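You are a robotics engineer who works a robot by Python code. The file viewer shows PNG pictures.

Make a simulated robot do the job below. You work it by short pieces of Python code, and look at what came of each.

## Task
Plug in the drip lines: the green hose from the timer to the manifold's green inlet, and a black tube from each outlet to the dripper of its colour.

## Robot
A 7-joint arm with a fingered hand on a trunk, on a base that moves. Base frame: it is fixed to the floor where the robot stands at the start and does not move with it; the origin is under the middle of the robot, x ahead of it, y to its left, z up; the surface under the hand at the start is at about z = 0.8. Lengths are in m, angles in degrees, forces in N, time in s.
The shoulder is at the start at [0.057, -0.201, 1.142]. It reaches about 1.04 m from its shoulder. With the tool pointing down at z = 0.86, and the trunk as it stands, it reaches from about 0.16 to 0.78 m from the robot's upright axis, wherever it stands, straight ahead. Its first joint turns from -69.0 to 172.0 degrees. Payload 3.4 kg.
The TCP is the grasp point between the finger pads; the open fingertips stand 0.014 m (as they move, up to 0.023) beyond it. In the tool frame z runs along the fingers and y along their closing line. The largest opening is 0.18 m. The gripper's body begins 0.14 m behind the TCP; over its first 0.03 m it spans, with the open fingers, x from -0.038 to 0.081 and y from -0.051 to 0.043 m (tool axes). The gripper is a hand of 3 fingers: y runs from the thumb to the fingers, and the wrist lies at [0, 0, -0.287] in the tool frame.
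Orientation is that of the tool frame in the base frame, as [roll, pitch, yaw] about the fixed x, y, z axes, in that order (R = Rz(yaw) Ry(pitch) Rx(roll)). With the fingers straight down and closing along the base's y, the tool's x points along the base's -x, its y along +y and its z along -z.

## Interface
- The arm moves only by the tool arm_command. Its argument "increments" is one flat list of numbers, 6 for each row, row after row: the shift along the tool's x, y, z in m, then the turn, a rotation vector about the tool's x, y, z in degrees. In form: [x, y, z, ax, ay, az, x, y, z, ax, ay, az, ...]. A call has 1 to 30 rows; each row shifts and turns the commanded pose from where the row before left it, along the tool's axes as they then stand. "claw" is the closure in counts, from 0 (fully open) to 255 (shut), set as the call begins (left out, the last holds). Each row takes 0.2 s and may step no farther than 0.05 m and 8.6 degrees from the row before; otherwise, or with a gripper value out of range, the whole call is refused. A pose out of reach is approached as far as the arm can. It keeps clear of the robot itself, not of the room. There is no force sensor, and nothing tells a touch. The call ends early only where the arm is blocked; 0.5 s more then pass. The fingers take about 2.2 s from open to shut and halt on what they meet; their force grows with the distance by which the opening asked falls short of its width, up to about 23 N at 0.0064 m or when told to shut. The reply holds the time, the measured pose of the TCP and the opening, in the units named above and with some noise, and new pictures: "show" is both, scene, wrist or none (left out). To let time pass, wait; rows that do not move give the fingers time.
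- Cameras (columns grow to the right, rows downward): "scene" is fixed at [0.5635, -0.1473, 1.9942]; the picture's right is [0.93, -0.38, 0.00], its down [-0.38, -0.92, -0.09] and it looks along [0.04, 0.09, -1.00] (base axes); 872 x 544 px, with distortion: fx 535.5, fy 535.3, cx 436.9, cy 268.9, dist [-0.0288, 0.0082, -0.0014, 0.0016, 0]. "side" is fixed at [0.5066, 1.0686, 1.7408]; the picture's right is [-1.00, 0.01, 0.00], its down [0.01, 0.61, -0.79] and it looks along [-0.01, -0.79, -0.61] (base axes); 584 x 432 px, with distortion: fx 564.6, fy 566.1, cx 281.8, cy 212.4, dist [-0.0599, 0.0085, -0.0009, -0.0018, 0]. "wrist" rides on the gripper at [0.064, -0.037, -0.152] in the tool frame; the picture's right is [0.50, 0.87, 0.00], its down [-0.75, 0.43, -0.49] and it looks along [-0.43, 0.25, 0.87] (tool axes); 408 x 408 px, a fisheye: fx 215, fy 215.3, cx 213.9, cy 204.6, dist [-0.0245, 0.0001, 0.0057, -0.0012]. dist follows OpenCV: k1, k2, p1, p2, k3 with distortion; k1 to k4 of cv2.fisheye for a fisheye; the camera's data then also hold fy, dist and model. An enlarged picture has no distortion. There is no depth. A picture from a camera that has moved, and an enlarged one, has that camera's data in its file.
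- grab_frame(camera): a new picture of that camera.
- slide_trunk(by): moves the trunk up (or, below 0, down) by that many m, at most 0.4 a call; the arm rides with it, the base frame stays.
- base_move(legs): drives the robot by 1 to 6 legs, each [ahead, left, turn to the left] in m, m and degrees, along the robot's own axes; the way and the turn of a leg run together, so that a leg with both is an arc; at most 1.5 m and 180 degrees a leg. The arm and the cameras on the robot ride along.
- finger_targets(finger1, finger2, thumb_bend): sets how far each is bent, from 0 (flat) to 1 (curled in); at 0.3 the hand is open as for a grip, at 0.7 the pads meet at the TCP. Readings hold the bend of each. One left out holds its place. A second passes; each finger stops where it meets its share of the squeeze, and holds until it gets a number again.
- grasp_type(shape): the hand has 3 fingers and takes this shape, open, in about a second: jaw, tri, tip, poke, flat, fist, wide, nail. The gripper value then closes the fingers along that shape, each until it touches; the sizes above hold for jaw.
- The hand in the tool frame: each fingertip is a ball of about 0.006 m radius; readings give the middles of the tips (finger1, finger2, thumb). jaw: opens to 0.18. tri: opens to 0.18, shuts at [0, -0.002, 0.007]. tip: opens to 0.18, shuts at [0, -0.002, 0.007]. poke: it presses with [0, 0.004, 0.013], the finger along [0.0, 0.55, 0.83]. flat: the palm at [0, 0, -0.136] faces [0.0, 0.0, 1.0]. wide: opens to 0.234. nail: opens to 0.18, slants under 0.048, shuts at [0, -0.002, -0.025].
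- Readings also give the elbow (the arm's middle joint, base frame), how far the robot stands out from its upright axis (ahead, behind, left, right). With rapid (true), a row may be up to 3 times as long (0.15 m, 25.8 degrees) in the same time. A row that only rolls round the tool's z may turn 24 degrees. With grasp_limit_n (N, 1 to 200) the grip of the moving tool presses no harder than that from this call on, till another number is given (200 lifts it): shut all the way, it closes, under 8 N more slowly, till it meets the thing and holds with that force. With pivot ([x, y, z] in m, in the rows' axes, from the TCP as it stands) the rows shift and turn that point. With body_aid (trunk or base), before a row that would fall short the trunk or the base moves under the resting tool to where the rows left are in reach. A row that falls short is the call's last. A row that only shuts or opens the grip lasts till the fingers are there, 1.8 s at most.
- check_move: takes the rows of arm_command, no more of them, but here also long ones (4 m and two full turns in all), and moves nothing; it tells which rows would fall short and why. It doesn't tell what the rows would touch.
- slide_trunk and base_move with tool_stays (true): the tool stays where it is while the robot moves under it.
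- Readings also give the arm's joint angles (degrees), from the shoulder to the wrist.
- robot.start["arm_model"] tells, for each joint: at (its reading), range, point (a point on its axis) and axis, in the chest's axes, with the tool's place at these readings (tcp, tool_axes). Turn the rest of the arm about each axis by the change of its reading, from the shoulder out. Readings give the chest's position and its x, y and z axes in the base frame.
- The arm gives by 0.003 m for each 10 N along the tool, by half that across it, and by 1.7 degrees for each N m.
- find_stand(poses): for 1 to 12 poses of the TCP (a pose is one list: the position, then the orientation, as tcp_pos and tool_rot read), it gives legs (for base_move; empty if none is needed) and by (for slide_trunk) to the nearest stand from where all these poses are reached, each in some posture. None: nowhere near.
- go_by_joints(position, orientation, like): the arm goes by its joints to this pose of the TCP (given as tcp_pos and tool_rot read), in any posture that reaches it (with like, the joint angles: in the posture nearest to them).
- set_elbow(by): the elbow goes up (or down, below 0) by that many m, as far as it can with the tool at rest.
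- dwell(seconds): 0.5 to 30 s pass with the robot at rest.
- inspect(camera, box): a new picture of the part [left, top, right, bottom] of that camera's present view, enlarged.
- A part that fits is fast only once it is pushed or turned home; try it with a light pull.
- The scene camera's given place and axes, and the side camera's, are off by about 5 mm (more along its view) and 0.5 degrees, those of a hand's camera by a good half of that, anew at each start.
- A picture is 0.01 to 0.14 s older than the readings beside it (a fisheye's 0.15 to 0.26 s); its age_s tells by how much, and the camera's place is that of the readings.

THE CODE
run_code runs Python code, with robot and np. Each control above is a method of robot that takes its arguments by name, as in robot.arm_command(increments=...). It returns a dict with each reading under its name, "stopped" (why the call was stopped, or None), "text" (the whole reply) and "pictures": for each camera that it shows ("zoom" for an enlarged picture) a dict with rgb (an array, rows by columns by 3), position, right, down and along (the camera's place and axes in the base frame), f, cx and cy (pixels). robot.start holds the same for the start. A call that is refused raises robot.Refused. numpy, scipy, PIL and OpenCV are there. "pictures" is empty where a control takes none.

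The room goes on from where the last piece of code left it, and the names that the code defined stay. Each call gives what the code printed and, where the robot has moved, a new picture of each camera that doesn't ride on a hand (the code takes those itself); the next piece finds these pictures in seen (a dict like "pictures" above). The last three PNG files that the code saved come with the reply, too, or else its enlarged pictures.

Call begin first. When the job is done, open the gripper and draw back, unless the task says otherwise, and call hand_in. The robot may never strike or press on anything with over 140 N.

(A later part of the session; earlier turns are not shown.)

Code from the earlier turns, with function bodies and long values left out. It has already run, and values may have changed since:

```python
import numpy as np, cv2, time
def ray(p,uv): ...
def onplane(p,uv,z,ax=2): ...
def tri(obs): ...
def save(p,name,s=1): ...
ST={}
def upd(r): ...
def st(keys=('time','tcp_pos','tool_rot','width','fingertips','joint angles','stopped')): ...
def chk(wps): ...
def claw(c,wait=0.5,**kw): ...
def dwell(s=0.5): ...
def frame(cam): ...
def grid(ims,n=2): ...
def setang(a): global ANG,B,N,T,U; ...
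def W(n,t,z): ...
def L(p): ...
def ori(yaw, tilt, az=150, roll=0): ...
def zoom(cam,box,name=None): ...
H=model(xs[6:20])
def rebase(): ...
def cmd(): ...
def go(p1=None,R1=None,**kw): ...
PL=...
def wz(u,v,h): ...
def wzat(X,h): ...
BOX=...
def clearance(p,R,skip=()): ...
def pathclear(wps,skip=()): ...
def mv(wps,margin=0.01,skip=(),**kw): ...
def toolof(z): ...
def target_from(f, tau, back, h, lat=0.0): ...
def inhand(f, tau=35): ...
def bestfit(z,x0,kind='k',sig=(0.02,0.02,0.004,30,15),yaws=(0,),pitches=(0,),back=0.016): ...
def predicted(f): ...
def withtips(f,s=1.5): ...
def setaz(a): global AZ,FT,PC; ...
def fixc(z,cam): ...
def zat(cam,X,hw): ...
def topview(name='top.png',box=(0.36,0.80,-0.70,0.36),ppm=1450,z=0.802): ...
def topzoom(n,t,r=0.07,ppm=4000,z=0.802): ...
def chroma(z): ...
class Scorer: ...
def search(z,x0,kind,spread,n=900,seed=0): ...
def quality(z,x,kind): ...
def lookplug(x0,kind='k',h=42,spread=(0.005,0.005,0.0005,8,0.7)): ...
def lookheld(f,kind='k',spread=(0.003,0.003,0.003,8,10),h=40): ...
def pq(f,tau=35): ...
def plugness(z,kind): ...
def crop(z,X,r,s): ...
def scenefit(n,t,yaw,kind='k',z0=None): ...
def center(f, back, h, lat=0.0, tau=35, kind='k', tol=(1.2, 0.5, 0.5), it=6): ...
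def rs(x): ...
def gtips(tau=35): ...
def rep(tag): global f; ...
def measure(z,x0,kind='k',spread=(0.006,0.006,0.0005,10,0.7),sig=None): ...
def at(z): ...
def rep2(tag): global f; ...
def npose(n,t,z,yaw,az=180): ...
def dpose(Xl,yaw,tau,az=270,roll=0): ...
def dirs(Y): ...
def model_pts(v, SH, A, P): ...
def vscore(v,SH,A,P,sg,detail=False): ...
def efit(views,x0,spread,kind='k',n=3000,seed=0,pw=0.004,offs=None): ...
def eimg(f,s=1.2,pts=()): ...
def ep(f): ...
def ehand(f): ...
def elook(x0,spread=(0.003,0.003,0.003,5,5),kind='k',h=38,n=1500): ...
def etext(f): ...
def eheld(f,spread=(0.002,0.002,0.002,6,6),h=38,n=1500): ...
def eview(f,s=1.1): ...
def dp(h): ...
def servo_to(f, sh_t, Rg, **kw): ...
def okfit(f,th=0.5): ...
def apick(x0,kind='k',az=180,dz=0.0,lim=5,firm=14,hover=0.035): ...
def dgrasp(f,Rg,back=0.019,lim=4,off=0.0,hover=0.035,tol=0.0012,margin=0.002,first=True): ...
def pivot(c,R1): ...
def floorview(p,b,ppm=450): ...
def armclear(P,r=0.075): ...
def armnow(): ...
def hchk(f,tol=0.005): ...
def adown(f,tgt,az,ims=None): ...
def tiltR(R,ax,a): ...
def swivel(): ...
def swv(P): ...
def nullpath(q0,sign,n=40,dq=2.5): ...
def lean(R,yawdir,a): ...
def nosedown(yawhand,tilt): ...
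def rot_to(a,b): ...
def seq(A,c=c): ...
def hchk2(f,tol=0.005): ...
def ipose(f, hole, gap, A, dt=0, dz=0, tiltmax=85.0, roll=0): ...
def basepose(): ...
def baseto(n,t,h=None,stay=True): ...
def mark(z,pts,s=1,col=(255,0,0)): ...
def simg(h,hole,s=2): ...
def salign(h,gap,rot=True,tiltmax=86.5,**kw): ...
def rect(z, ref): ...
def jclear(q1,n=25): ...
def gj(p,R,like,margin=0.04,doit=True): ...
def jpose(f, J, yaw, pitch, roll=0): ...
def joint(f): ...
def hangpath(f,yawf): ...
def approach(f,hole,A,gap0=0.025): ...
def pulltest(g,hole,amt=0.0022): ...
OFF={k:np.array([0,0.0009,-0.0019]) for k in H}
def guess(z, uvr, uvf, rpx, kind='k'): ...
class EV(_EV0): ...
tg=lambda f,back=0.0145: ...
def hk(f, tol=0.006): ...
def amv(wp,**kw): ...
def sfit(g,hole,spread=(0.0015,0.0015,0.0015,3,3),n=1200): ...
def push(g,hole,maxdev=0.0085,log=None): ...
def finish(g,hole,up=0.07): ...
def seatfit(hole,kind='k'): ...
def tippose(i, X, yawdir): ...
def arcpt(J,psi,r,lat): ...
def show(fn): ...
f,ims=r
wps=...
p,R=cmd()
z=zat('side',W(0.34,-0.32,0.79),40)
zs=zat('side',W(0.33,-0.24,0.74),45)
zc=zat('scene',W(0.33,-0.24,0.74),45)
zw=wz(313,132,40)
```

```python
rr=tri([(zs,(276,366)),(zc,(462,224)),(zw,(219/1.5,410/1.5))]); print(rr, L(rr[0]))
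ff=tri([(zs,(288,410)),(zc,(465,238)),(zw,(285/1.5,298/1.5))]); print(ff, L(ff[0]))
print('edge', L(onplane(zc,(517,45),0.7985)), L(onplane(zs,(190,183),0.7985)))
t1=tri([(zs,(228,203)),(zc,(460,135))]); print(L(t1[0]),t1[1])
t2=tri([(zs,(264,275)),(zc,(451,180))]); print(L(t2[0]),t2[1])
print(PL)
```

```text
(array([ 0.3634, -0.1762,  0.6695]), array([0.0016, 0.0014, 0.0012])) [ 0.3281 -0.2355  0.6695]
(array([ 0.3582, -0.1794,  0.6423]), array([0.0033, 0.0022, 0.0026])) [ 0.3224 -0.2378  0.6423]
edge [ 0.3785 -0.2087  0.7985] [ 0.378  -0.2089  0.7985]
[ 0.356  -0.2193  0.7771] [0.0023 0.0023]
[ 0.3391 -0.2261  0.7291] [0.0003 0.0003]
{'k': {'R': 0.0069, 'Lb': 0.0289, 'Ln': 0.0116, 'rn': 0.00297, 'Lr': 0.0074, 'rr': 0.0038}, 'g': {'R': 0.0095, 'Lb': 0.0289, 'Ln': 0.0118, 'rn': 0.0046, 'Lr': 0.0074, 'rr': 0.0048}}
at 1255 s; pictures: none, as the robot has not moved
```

```python
wps=[(W(0.26,-0.35,0.84),ori(-168,40,0)) if False else None]
p,R=cmd()
Rup=ori(-168,0,0)
mv([(W(0.28,-0.34,0.86),Rup)],step=0.03); print(st())
upd(robot.grasp_type(shape='jaw')); claw(195,grasp_limit_n=200)
mv([(W(0.27,-0.26,0.86),ori(-165,0,270))]); print(st())
G=np.array([0.3257,-0.2368,0.6575])
for yaw in (-180,-170,-160,-150):
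    print(yaw,[ (tau,np.round(clearance(*dpose(G,yaw,tau))[0],4)) for tau in (-10,-5,0,5)])
print(L(W(0,0,0)+dpose(G,-180,20)[1][:,2])-L(W(0,0,0)))
print(BOX)
```

```text
{'time': 1257.2, 'tcp_pos': [0.3334, -0.2876, 0.8596], 'tool_rot': [179.9, 0.3, -158.2], 'width': 0.0739, 'fingertips': [[0.037, 0.0219, 0.0068], [-0.0383, 0.0219, 0.007], [0.0002, -0.0447, 0.0071]], 'joint angles': [63.5, 57.5, -82.5, 120.8, 69.2, -84.1, -38.4], 'stopped': None}
None
{'time': 1264.4, 'tcp_pos': [0.311, -0.2106, 0.8606], 'tool_rot': [-179.8, -0.2, 115.0], 'width': 0.0423, 'fingertips': [[0.0241, 0.0132, 0.0073], [-0.0241, 0.0136, 0.0071], [-0.0006, -0.0278, 0.0063]], 'joint angles': [56.7, 47.4, -75.3, 121.9, 65.1, -92.4, 56.0], 'stopped': None}
None
-180 [(-10, np.float64(0.0228)), (-5, np.float64(0.0202)), (0, np.float64(0.0087)), (5, np.float64(-0.004))]
-170 [(-10, np.float64(0.0156)), (-5, np.float64(0.0113)), (0, np.float64(0.0046)), (5, np.float64(-0.0038))]
-160 [(-10, np.float64(0.0089)), (-5, np.float64(0.0033)), (0, np.float64(-0.0031)), (5, np.float64(-0.009))]
-150 [(-10, np.float64(0.0027)), (-5, np.float64(-0.0033)), (0, np.float64(-0.009)), (5, np.float64(-0.009))]
[-0.342  -0.     -0.9397]
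{'timer': ((0.746, 0.82), (0.143, 0.228), (0.79, 0.905)), 'manifold': ((0.746, 0.82), (-0.39, 0.04), (0.82, 0.865)), 'shelf': ((0.79, 0.95), (-0.62, 0.28), (0.79, 0.9)), 'rail': ((0.785, 0.95), (-0.62, 0.28), (0.79, 1.06)), 'wall': ((0.9, 2), (-2, 2), (0, 3)), 'drip0': ((0.746, 0.79), (0.15460000000000002, 0.1966), (1.011, 1.054)), 'drip1': ((0.746, 0.79), (0.054599999999999996, 0.0966), (1.011, 1.054)), 'drip2': ((0.746, 0.79), (-0.04540000000000001, -0.0034000000000000037), (1.011, 1.054)), 'drip3': ((0.746, 0.79), (-0.14540000000000003, -0.10340000000000003), (1.011, 1.054)), 'drip4': ((0.746, 0.79), (-0.2454, -0.20340000000000003), (1.011, 1.054)), 'drip5': ((0.746, 0.79), (-0.34540000000000004, -0.3034), (1.011, 1.054)), 'drip6': ((0.746, 0.79), (-0.44540000000000013, -0.4034000000000001), (1.011, 1.054)), 'drip7': ((0.746, 0.79), (-0.5454000000000001, -0.5034000000000001), (1.011, 1.054)), 'table': ((0.379, 0.92), (-0.682, 0.333), (0.0, 0.7955)), 'broomhead': ((0.66, 0.76), (0.44, 0.76), (0, 0.08)), 'broom': ((0.7, 1.0), (0.55, 0.66), (0, 1.4)), 'floor': ((-3, 3), (-3, 3), (-1, 0.0)), 'rwall': ((-3, 3), (-3, -1.005), (0, 3)), 'bench': ((-1.5, 0.9), (-1.0, -0.74), (0, 0.5))}
at 1264 s; pictures: scene, side
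```

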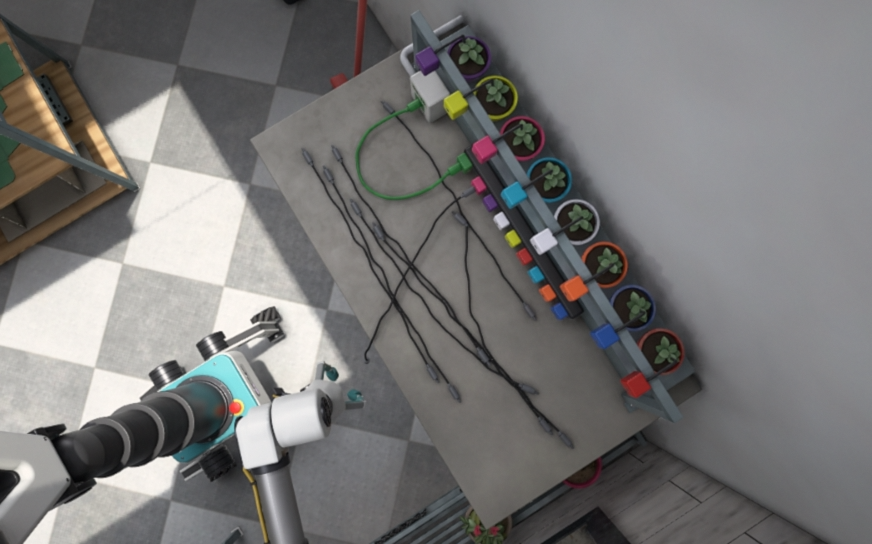

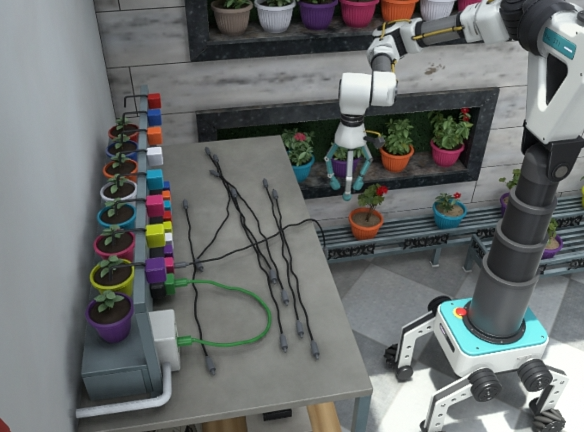

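```python
Rg=dpose(G,-172,-2)[1]
mv([dpose(np.array([0.275,-0.25,0.80]),-172,-2),dpose(np.array([0.28,-0.245,0.69]),-172,-2)],step=0.03); dwell()
print(st(),armnow())
x0=np.array([0.3224,-0.2378,0.641,-160,-80])
f=elook(x0,spread=(0.004,0.004,0.004,30,6),n=3000); print(etext(f)); save(eview(f),'a.png')
save(frame('wrist'),'w.png',2)
```

```text
{'time': 1266.7, 'tcp_pos': [0.3185, -0.1947, 0.6972], 'tool_rot': [178.1, 0.2, 108.3], 'width': 0.0423, 'fingertips': [[0.0241, 0.0132, 0.0073], [-0.0241, 0.0136, 0.0071], [-0.0006, -0.0278, 0.0063]], 'joint angles': [46.2, 39.9, -83.4, 104.5, 49.1, -76.7, 59.3], 'stopped': None}
None ((0.146, 'table', 'fore'), array([-0.178, -0.305,  1.299]), array([ 0.05 , -0.526,  1.079]), [46.2, 39.9, -83.4, 104.5, 49.1, -76.7, 59.3])
 tool: sh [-0.4 42.  56.6] a [-0.049 -0.271  0.961] | x [   0.3244   -0.2391    0.6407 -159.0256  -75.9183] [(0.7, 0.94, 0.93)] [ 0.8 -1.   0.1]
None
at 1267 s; pictures: scene, side, a.png, w.png
```

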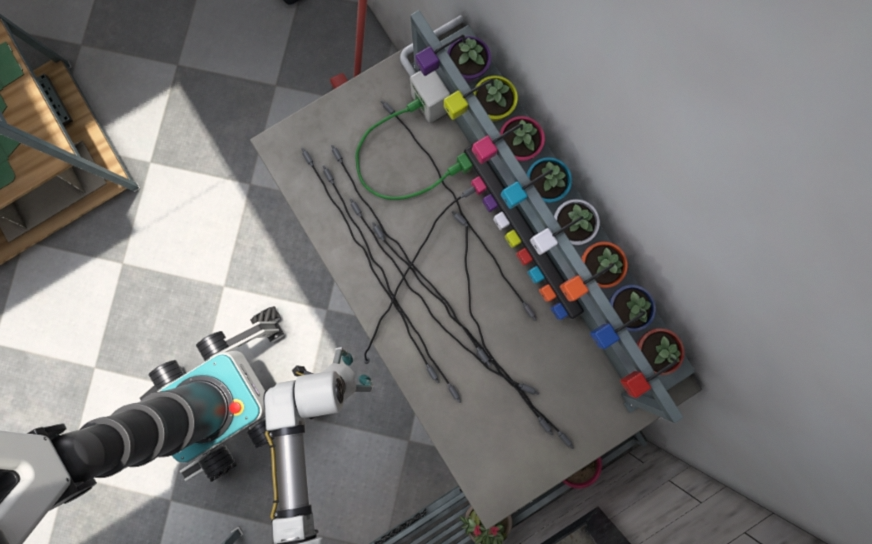

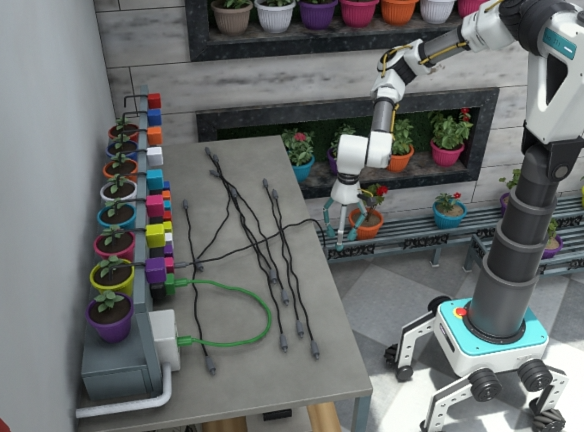

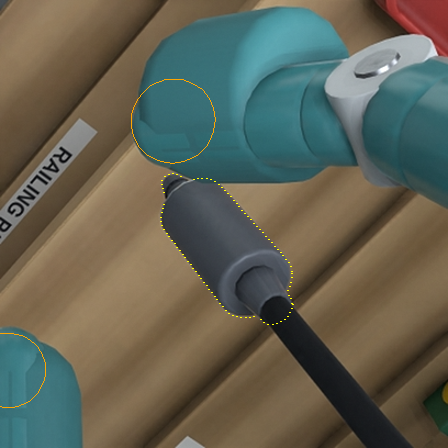

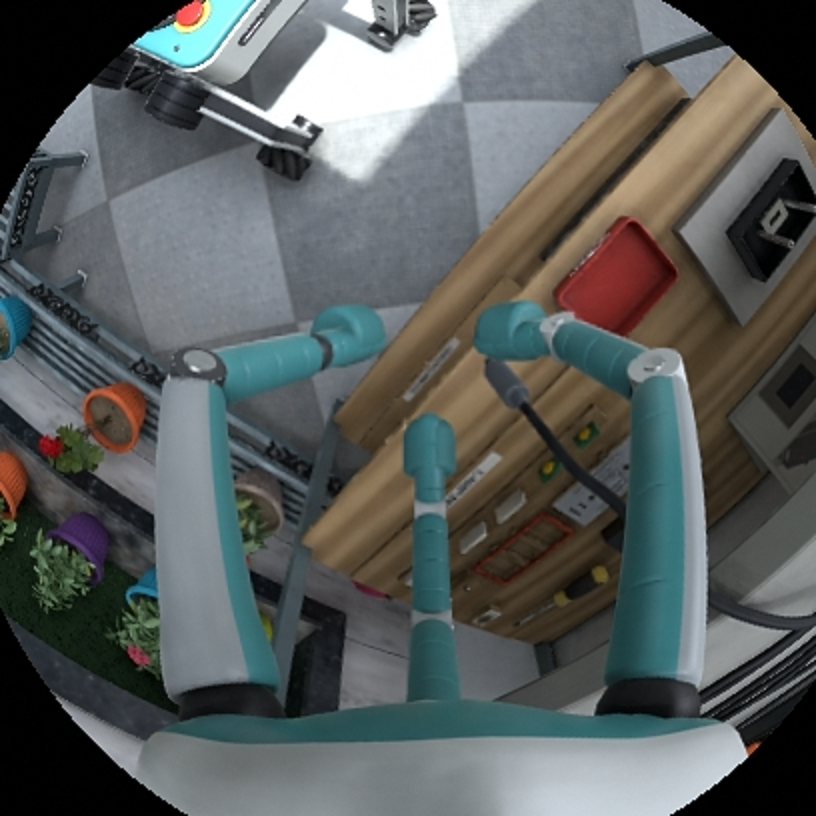

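```python
Rg=dpose(G,-173,0)[1]
servo_to(f,(0,-0.006,0.05),Rg,margin=0.002,step=0.012); dwell()
f=elook(f['x'],spread=(0.002,0.002,0.002,20,4),n=1500); print(etext(f)); save(eview(f),'a.png')
r=dgrasp(f,Rg,back=0.0165,lim=4,first=False,margin=0.0)
f,ims=r; save(grid(ims),'b.png')
```

```text
tool: sh [-0.9 -6.3 49.1] a [-0.058 -0.223  0.973] | x [   0.3237   -0.2377    0.6417 -158.9549  -76.7518] [(0.72, 0.94, 1.0)] [-0.3  1.1  0. ]
None
 tool: sh [ 0.7 -3.8 20.2] a [-0.061 -0.225  0.973] | x [   0.3229   -0.2391    0.6428 -158.7462  -76.5607] [(0.72, 0.87, 1.0)] [-0.2 -0.4 -1.5]
 tool: sh [-1.4 -4.1 23.3] a [-0.062 -0.226  0.972] | x [   0.3232   -0.2382    0.6438 -158.0382  -76.5655] [(0.72, 0.89, 1.0)] [ 0.2  0.2 -1. ]
 tool: sh [-0.2  1.3 22.5] a [-0.032 -0.178  0.983] | x [   0.3283   -0.2365    0.6445 -163.1068  -79.655 ] [(0.49, 0.52, 0.45)] [ 0.1  0.2 -1. ]
  held [[0.0111, 0.0058, 0.0069], [-0.0107, 0.0066, 0.0072], [-0.0004, -0.0075, 0.0069]]
at 1274 s; pictures: scene, side, a.png, b.png
```

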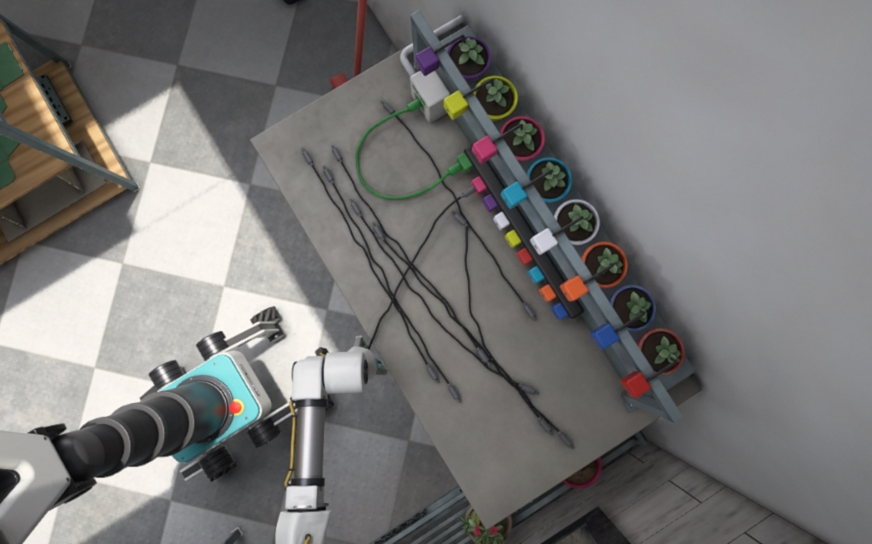

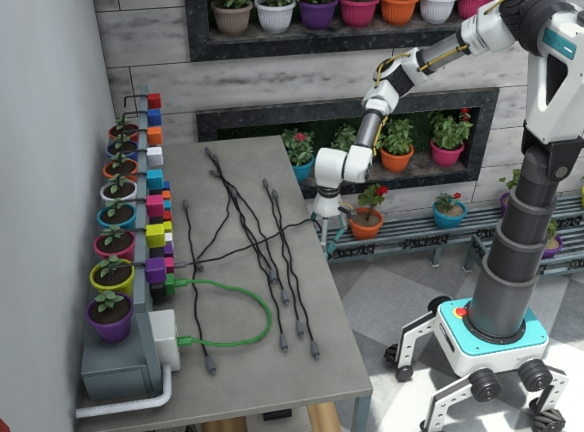

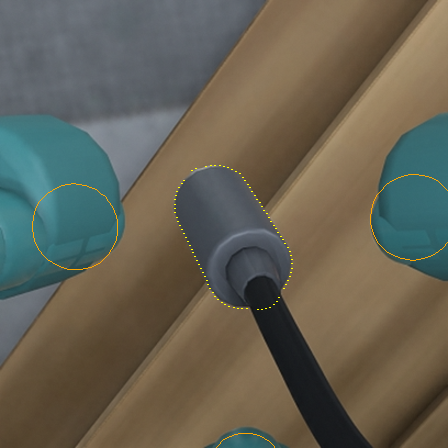

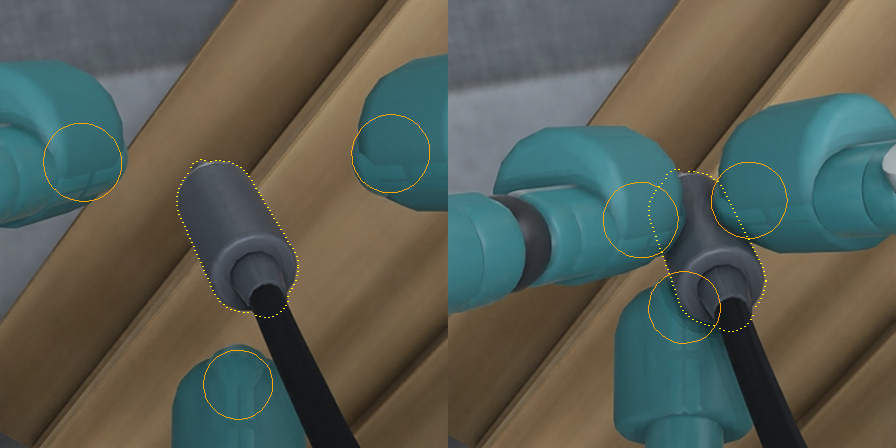

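```python
claw(255,grasp_limit_n=8); claw(255,grasp_limit_n=12); hk(f)
f=eheld(f); print(etext(f))
mv([dpose(np.array([0.305,-0.24,0.68]),-173,0),dpose(np.array([0.305,-0.24,0.80]),-170,3),dpose(np.array([0.33,-0.235,0.90]),-160,10)],margin=0.0,step=0.02); dwell(); hk(f)
print(st())
baseto(-0.10,0.10); hk(f); print(st())
```

```text
tri 53.3 sh [-0.3  2.  22.3] a [-0.03 -0.2   0.98] (0.45, 0.52, 0.36) [ 0.1  0.3 -1.1]
 tool: sh [ 0.4  4.  22.1] a [-0.01  -0.118  0.993] | x [   0.3309   -0.2355    0.6449 -168.9066  -83.2524] [(0.45, 0.52, 0.44)] [ 0.1  0.3 -1.1]
None
   tri 53.6 sh [ 0.6  4.3 21.7] a [-0.02 -0.12  0.99] (0.42, 0.55, 0.42) [ 0.6  1.5 -0.7]
{'time': 1280.2, 'tcp_pos': [0.3666, -0.1729, 0.9061], 'tool_rot': [-170.2, -0.1, 119.9], 'width': 0.0072, 'fingertips': [[0.0102, 0.0071, 0.0071], [-0.0107, 0.0066, 0.0072], [-0.0003, -0.0057, 0.0078]], 'joint angles': [66.9, 34.3, -73.8, 102.1, 78.2, -103.2, 45.4], 'stopped': None}
None
 base [-0.102  0.094  0.487] None tool moved [ 0.0006 -0.0016  0.0008]
   tri 55.7 sh [ 0.3  4.2 21.6] a [-0.01 -0.13  0.99] (0.43, 0.55, 0.44) [0. 0. 0.]
{'time': 1285.4, 'tcp_pos': [0.3675, -0.1744, 0.9069], 'tool_rot': [-170.1, -0.1, 119.9], 'width': 0.0069, 'fingertips': [[0.0102, 0.0071, 0.0071], [-0.0111, 0.0084, 0.0069], [-0.0003, -0.0057, 0.0078]], 'joint angles': [59.3, 65.3, -69.8, 121.3, 80.1, -97.4, 34.3], 'stopped': None}
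None
at 1285 s; pictures: scene, side, 2512_zoom.png, 2517_zoom.png, 2520_zoom.png
```

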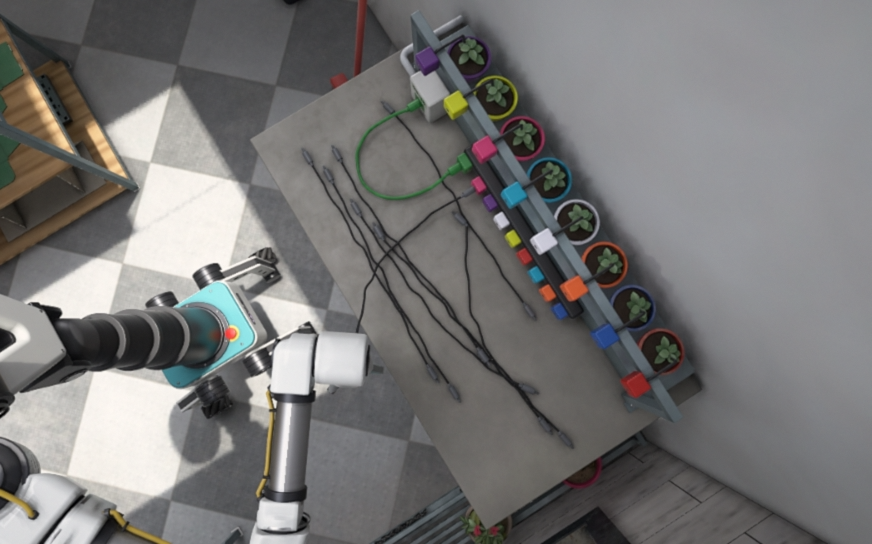

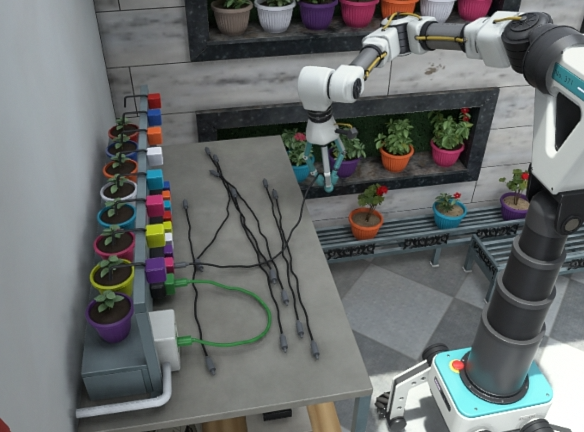

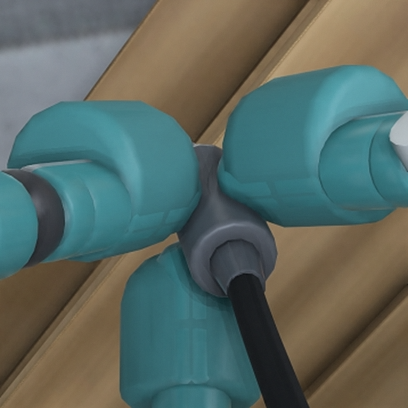

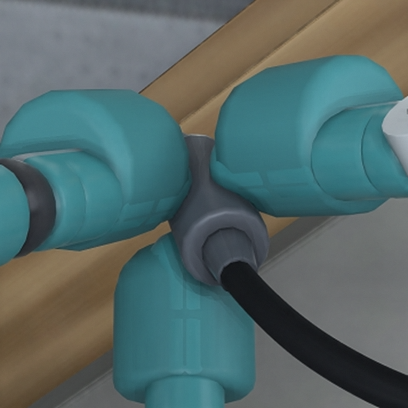

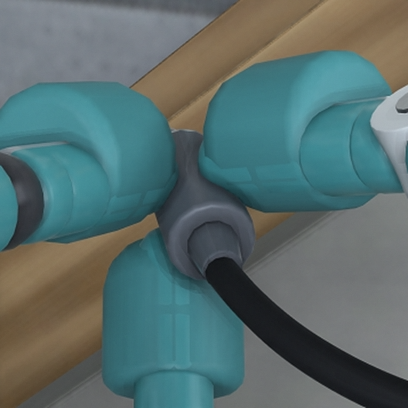

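```python
wps=[dpose(np.array([0.38,-0.22,0.98]),-125,40),dpose(np.array([0.46,-0.19,1.02]),-85,62),dpose(np.array([0.56,-0.11,1.035]),-40,76),dpose(np.array([0.66,-0.04,1.035]),-8,82)]
print(chk(wps), pathclear(wps))
for wp in wps:
    amv(wp,step=0.03); hk(f); print(ST['joint angles'],ST['fingertips'])
```

```text
every row is in reach
fingertips at the last pose, as now bent (base frame): [[0.655, 0.063, 1.027], [0.654, 0.084, 1.026], [0.657, 0.073, 1.039]] (0.0728, 'drip2', (-0.0, -0.017, 0.006))
   tri 52.6 sh [ 0.3  4.5 22.5] a [ 0.   -0.12  0.99] (0.42, 0.57, 0.44) [-0.3 -0.3 -0.9]
[90.8, 38.7, -104.4, 101.1, 92.7, -115.8, 8.5] [[0.0102, 0.0071, 0.0071], [-0.0103, 0.0062, 0.0066], [-0.0003, -0.0057, 0.0078]]
   tri 50.4 sh [ 0.8  4.8 21.7] a [-0.03 -0.13  0.99] (0.4, 0.56, 0.48) [-0.2  0.7  0.3]
[105.2, 16.9, -131.8, 104.4, 82.2, -111.5, -12.1] [[0.0102, 0.0071, 0.0071], [-0.0096, 0.008, 0.0066], [0.0003, -0.0041, 0.007]]
   tri 50.4 sh [ 0.6  5.7 22.3] a [ 0.01 -0.1   0.99] (0.37, 0.55, 0.42) [-0.6 -0.   0.1]
[106.3, 12.7, -147.1, 115.1, 39.9, -103.4, -23.3] [[0.0102, 0.0071, 0.0071], [-0.0096, 0.008, 0.0066], [0.0003, -0.0041, 0.007]]
   tri 50.4 sh [ 1.   5.1 22.7] a [ 0.04 -0.13  0.99] (0.41, 0.54, 0.4) [-1.3 -0.9  0.4]
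[102.5, 24.0, -147.6, 105.7, -1.9, -81.4, -37.2] [[0.0102, 0.0071, 0.0071], [-0.0096, 0.008, 0.0066], [0.0003, -0.0041, 0.007]]
at 1293 s; pictures: scene, side, 2530_zoom.png, 2534_zoom.png, 2538_zoom.png
```

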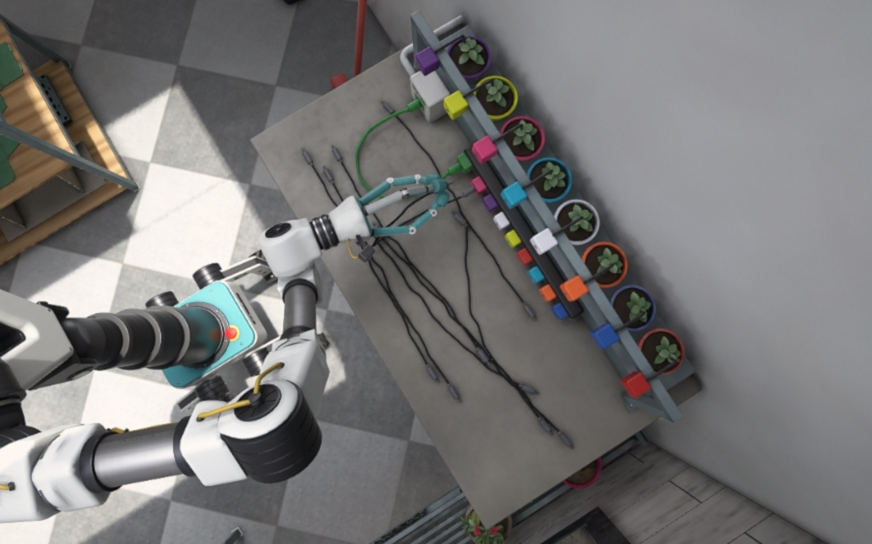

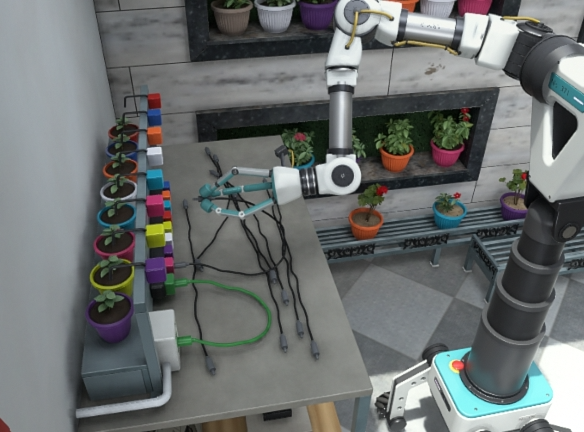

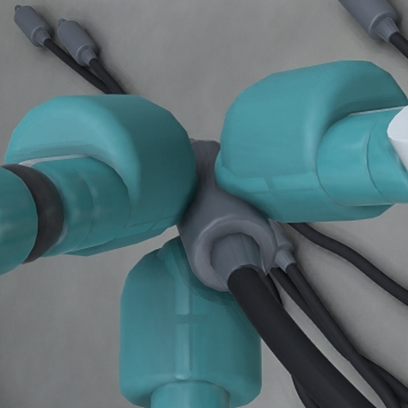

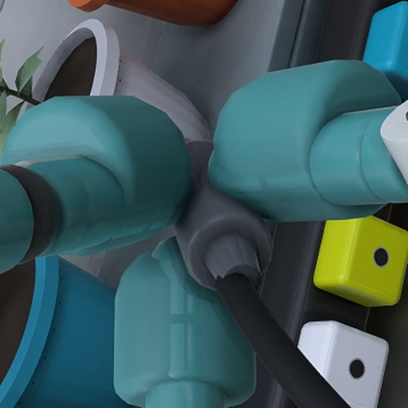

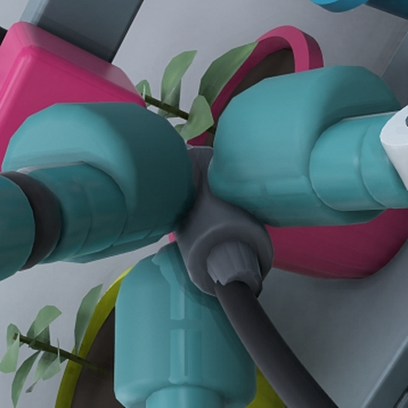

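```python
upd(robot.set_elbow(by=-0.08)); rebase(); print(ST['joint angles'])
f=eheld(f); print(etext(f))
hole='Dpink'
print(L(H[hole]),OFF[hole])
g=approach(f,hole,270)
save(simg(g,hole),'a.png')
```

```text
[88.2, 33.5, -127.5, 103.8, -10.8, -80.5, -54.0]
 tool: sh [ 0.5  5.2 22.5] a [-0.021 -0.14   0.99 ] | x [ 0.6731 -0.0436  1.025  -6.8299 -0.2367] [(0.44, 0.5, 0.45)] [0. 0. 0.]
None
[ 0.7469 -0.0245  1.0326] [ 0.      0.0009 -0.0019]
  tip [-24.5   1.9  -1.3] sh [-36.1   1.6  -1.5] ang [1.3 1.1] tool [-1.4  8.8 24.1] [(0.5, 0.61, 0.57), (0.49, 0.47, 0.62)] dev [-0.7  0.5  0.2]
Traceback (most recent call last):
  File "code201", line 6, in <module>
    save(simg(g,hole),'a.png')
    ~~~~^^^^^^^^^^^^^^^^^^^^^^
AttributeError: 'list' object has no attribute '__array_interface__'
at 1296 s; pictures: scene, side, 2542_zoom.png, 2546_zoom.png, 2547_zoom.png
```

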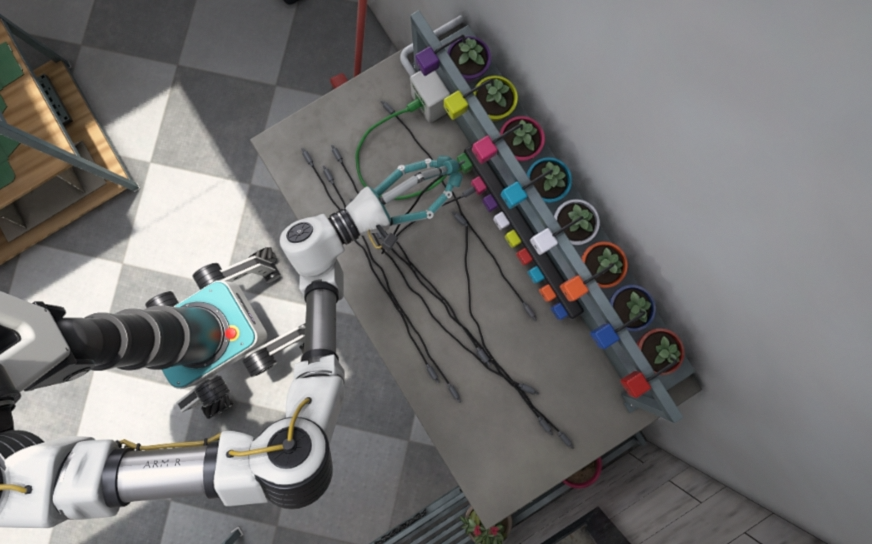

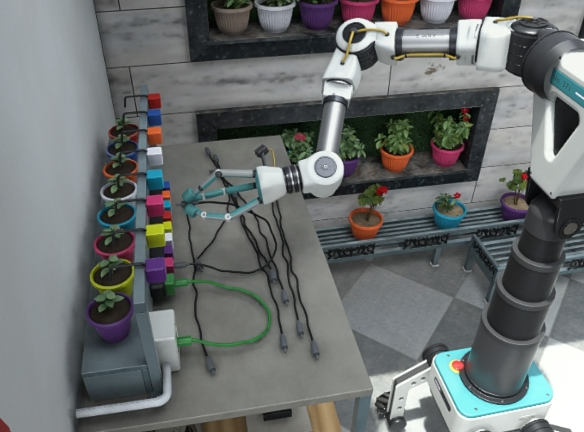

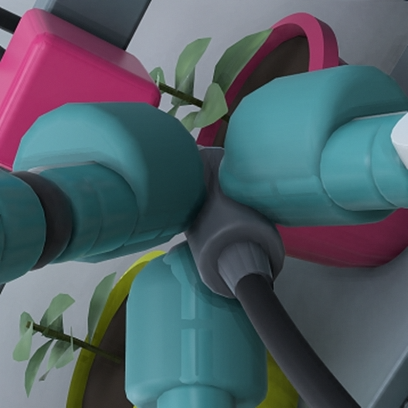

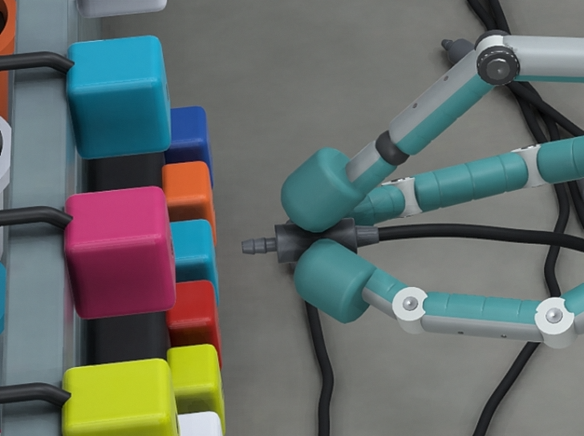

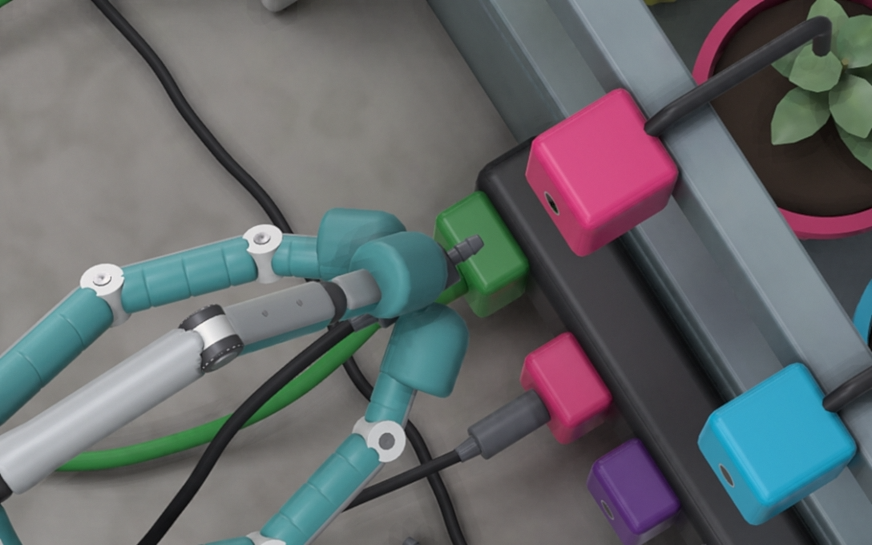

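```python
salign(g,0.012,tiltmax=85); dwell(); g=sfit(g,hole)
ims=simg(g,hole); print([i.shape if hasattr(i,'shape') else type(i) for i in ims]); save(grid(ims),'a.png')
Hh_=H[hole]; Ho=Hh_+ (W(*OFF[hole])-W(0,0,0))
cube=[Ho+dt*0.021*T+dz*0.021*U for dt in (-1,1) for dz in (-1,1)]
zs=zat('side',Hh_,22); zc=zat('scene',Hh_,28)
save(mark(zs,[Ho]+cube),'s1.png'); save(mark(zc,[Ho]+cube),'s2.png')
```

```text
tip [-11.6   1.   -0.9] sh [-23.2   1.1  -0.8] ang [-0.5 -0.1] tool [-1.5  8.8 23.9] [(0.47, 0.6, 0.45), (0.45, 0.48, 0.64)] dev [-0.1  1.5 -0.7]
[(440, 440, 3), (480, 480, 3)]
at 1298 s; pictures: scene, side, a.png, s1.png, s2.png
```

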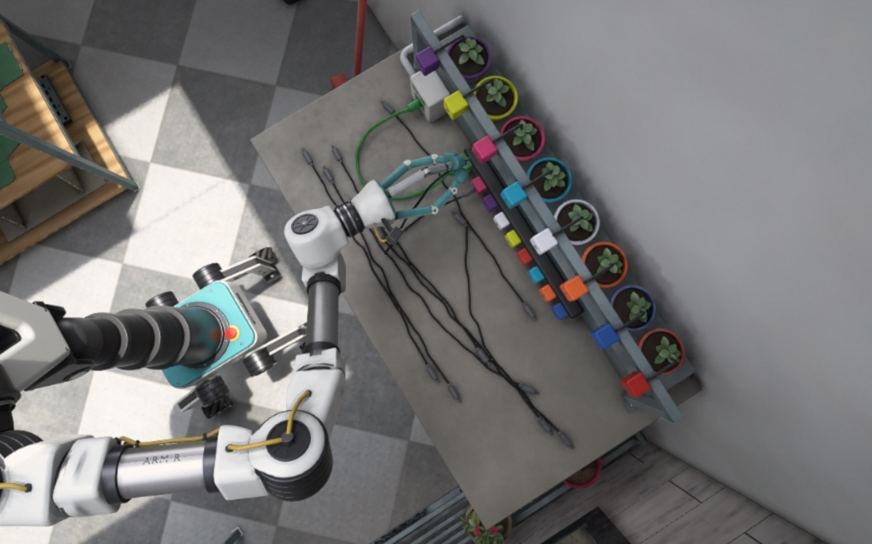

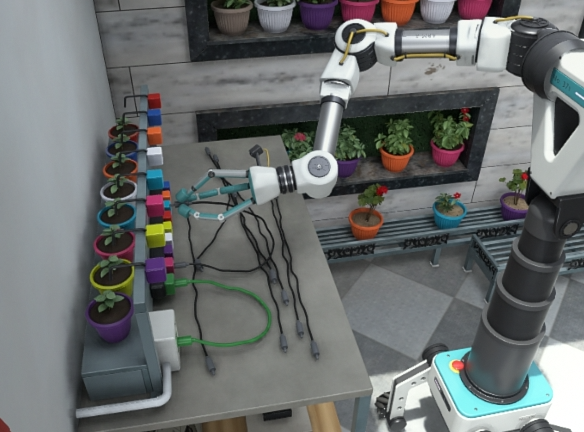

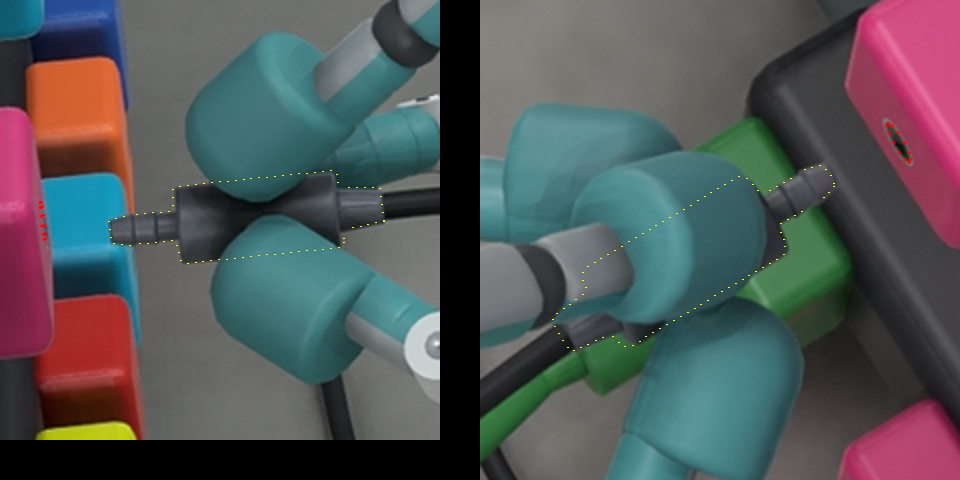

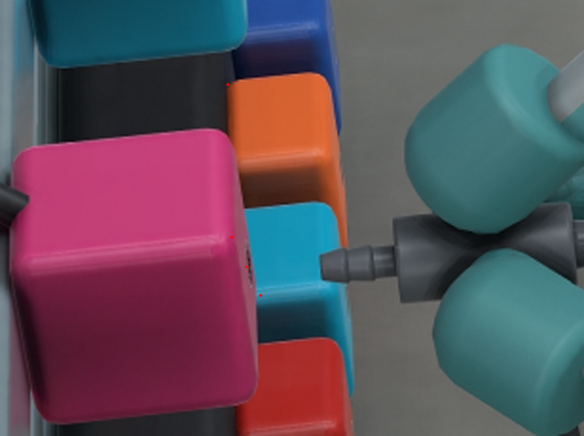

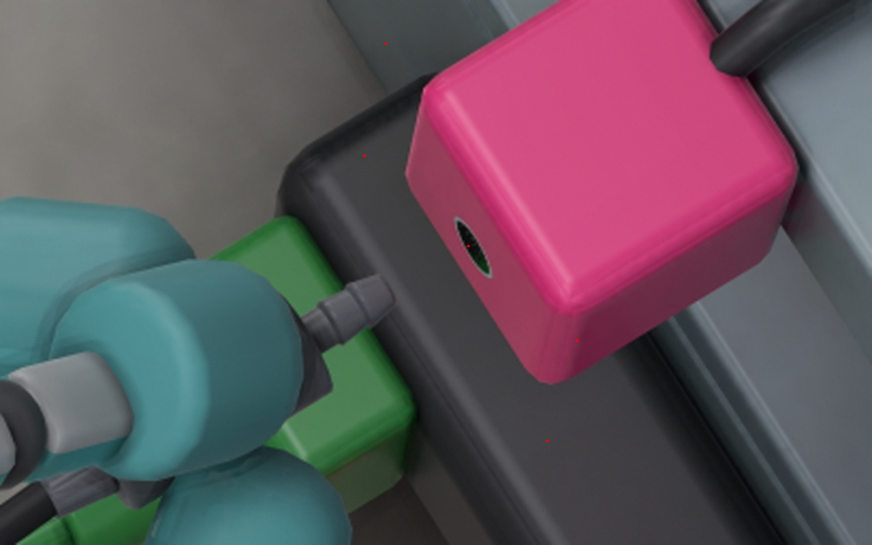

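```python
X,res=tri([(zs,(250,267)),(zc,(473.5,246.5))]); print((L(X)-L(H[hole]))*1000,res)
print('scene on plane', )
for z_,uv in ((zc,(473.5,246.5)),):
    d=ray(z_,uv); o=np.array(z_['position']); 
    for zz in (1.0326,1.0307): print((L(o+d*(zz-o[2])/d[2])-L(H[hole]))*1000)
```

```text
[-0.0049  0.5365 -2.2116] [0.0006 0.0006]
scene on plane
[0.0658 0.015  0.0375]
[ 0.4989  0.4409 -1.8625]
at 1298 s; pictures: none, as the robot has not moved
```

```python
OFF[hole]=np.array([0,0.0006,-0.002])
g=sfit(g,hole)
log=[]; g=push(g,hole,log=log)
print(len(log), type(log[-1]))
save(grid(simg(g,hole)),'a.png')
```

```text
tip [-11.6   1.3  -0.7] sh [-23.2   1.4  -0.7] ang [-0.5 -0. ] tool [-1.5  8.7 23.9] [(0.47, 0.59, 0.45), (0.45, 0.48, 0.64)] dev [-0.1  1.5 -0.7]
  tip [-1.2 -0.8  1.1] sh [-12.8  -0.6   0.8] ang [-1.   1.6] tool [-1.8  9.6 24.4] [(0.37, 0.58, 0.24), (0.42, 0.46, 0.64)] dev [1.4 0.5 1. ]
  tip [-2.6 -0.  -0.4] sh [-14.2   0.2  -1. ] ang [-1.   2.8] tool [-2.   7.9 24.8] [(0.37, 0.59, 0.33), (0.45, 0.46, 0.64)] dev [ 0.2  0.3 -1.2]
  tip [ 2.6 -0.4  2.8] sh [-9.  -0.1  2.3] ang [-1.4  2.5] tool [-0.8  7.6 23. ] [(0.33, 0.57, 0.37), (0.41, 0.48, 0.61)] dev [0.6 1.2 1.1]
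  tip [4.  0.1 1.4] sh [-7.6  0.3  0.8] ang [-0.8  2.9] tool [-0.7  8.  23.3] [(0.33, 0.57, 0.3), (0.41, 0.49, 0.64)] dev [-1.2  1.7  0. ]
  tip [ 6.1 -0.2  2. ] sh [-5.5  0.   1.4] ang [-1.3  3.1] tool [-0.6  7.7 23.1] [(0.33, 0.56, 0.34), (0.39, 0.48, 0.61)] dev [-2.   1.5  0.3]
  tip [ 7.1 -0.   1. ] sh [-4.4  0.2  0.6] ang [-1.3  2.2] tool [-0.2  7.2 22.7] [(0.34, 0.54, 0.33), (0.39, 0.46, 0.63)] dev [-3.6  2.1 -1.1]
  tip [8.1 0.4 0.9] sh [-3.5  0.5  0.6] ang [-0.7  1.4] tool [-1.5  8.  23.3] [(0.34, 0.51, 0.34), (0.38, 0.46, 0.61)] dev [-6.2  1.1 -0.1]
  tip [12.   0.1  1.6] sh [0.4 0.3 1.3] ang [-1.2  1.9] tool [-1.8  7.4 22.6] [(0.43, 0.48, 0.57), (0.36, 0.46, 0.6)] dev [-4.7  0.6 -0.2]
2 <class 'list'>
at 1309 s; pictures: scene, side, a.png
```

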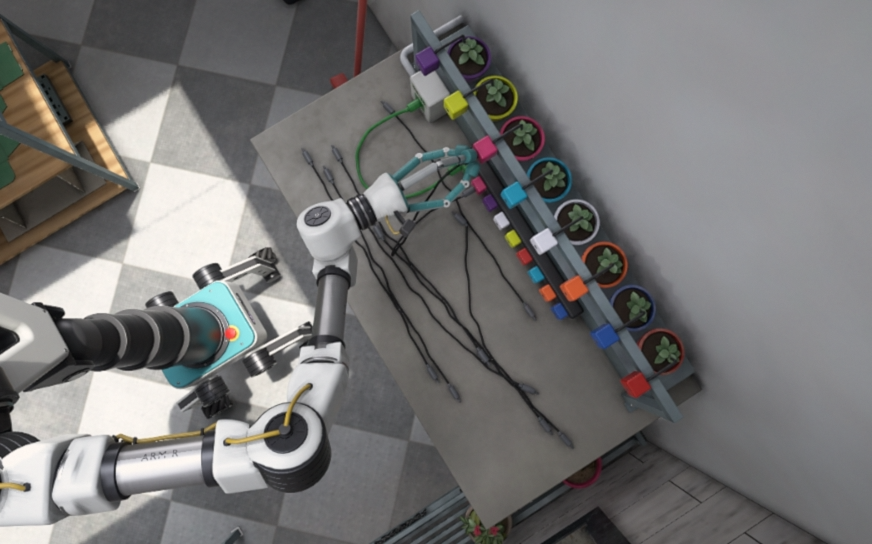

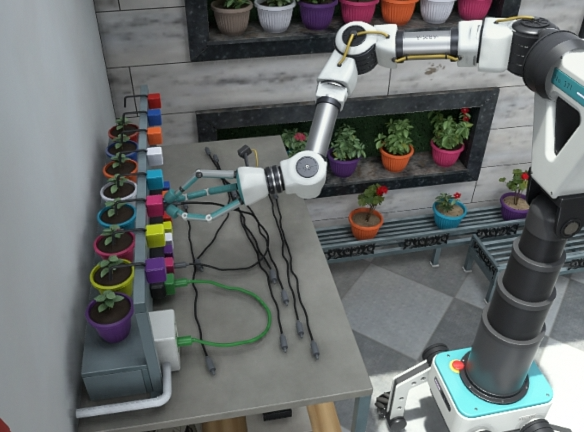

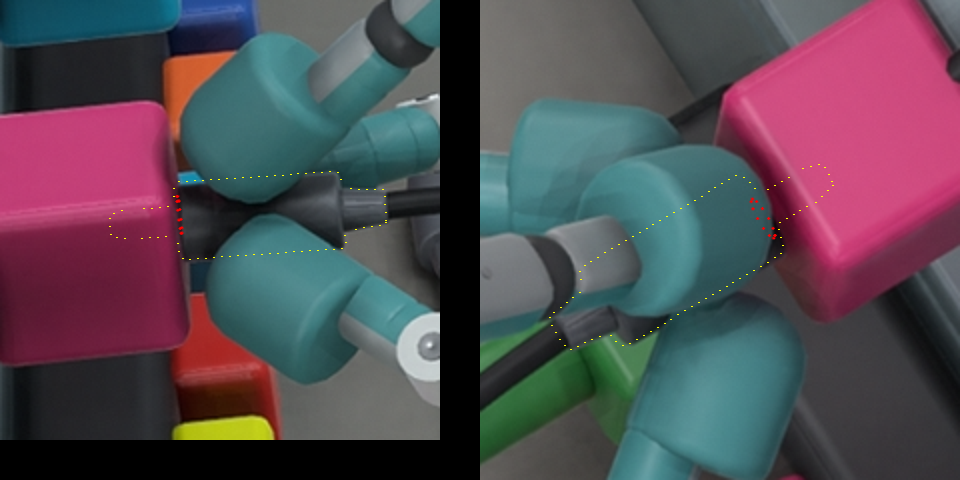

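```python
save(frame('wrist'),'w.png',2)
g=finish(g,hole); seatfit(hole); seatfit('Mpink')
print(st())
save(zoom('side',(110,130,350,310)),'s.png',1.5)
```

```text
tip [12.  -0.2  1.7] sh [0.4 0.  1.3] ang [-1.1  2.1] tool [-0.7  6.5 23.6] [(0.42, 0.5, 0.54), (0.35, 0.47, 0.67)] dev [ 1.1  1.4 -0.9]
seat Dpink [ 0.6  0.3 -0.1] [0.3 0.4] [(0.47, 0.82, 0.83), (0.55, 0.86, 1.0)]
seat Mpink [ 1.  -0.6  0.3] [0.1 1.4] [(0.59, 0.78, 1.0), (0.53, 0.85, 1.0)]
{'time': 1317.8, 'tcp_pos': [0.6483, 0.0876, 1.1265], 'tool_rot': [-98.8, 0.1, -82.5], 'width': 0.0327, 'fingertips': [[0.0194, 0.0115, 0.0068], [-0.019, 0.011, 0.0068], [0.0, -0.0209, 0.0069]], 'joint angles': [92.7, 38.9, -121.4, 110.0, -8.9, -73.4, -62.6], 'stopped': None}
None
at 1318 s; pictures: scene, side, w.png, s.png
```

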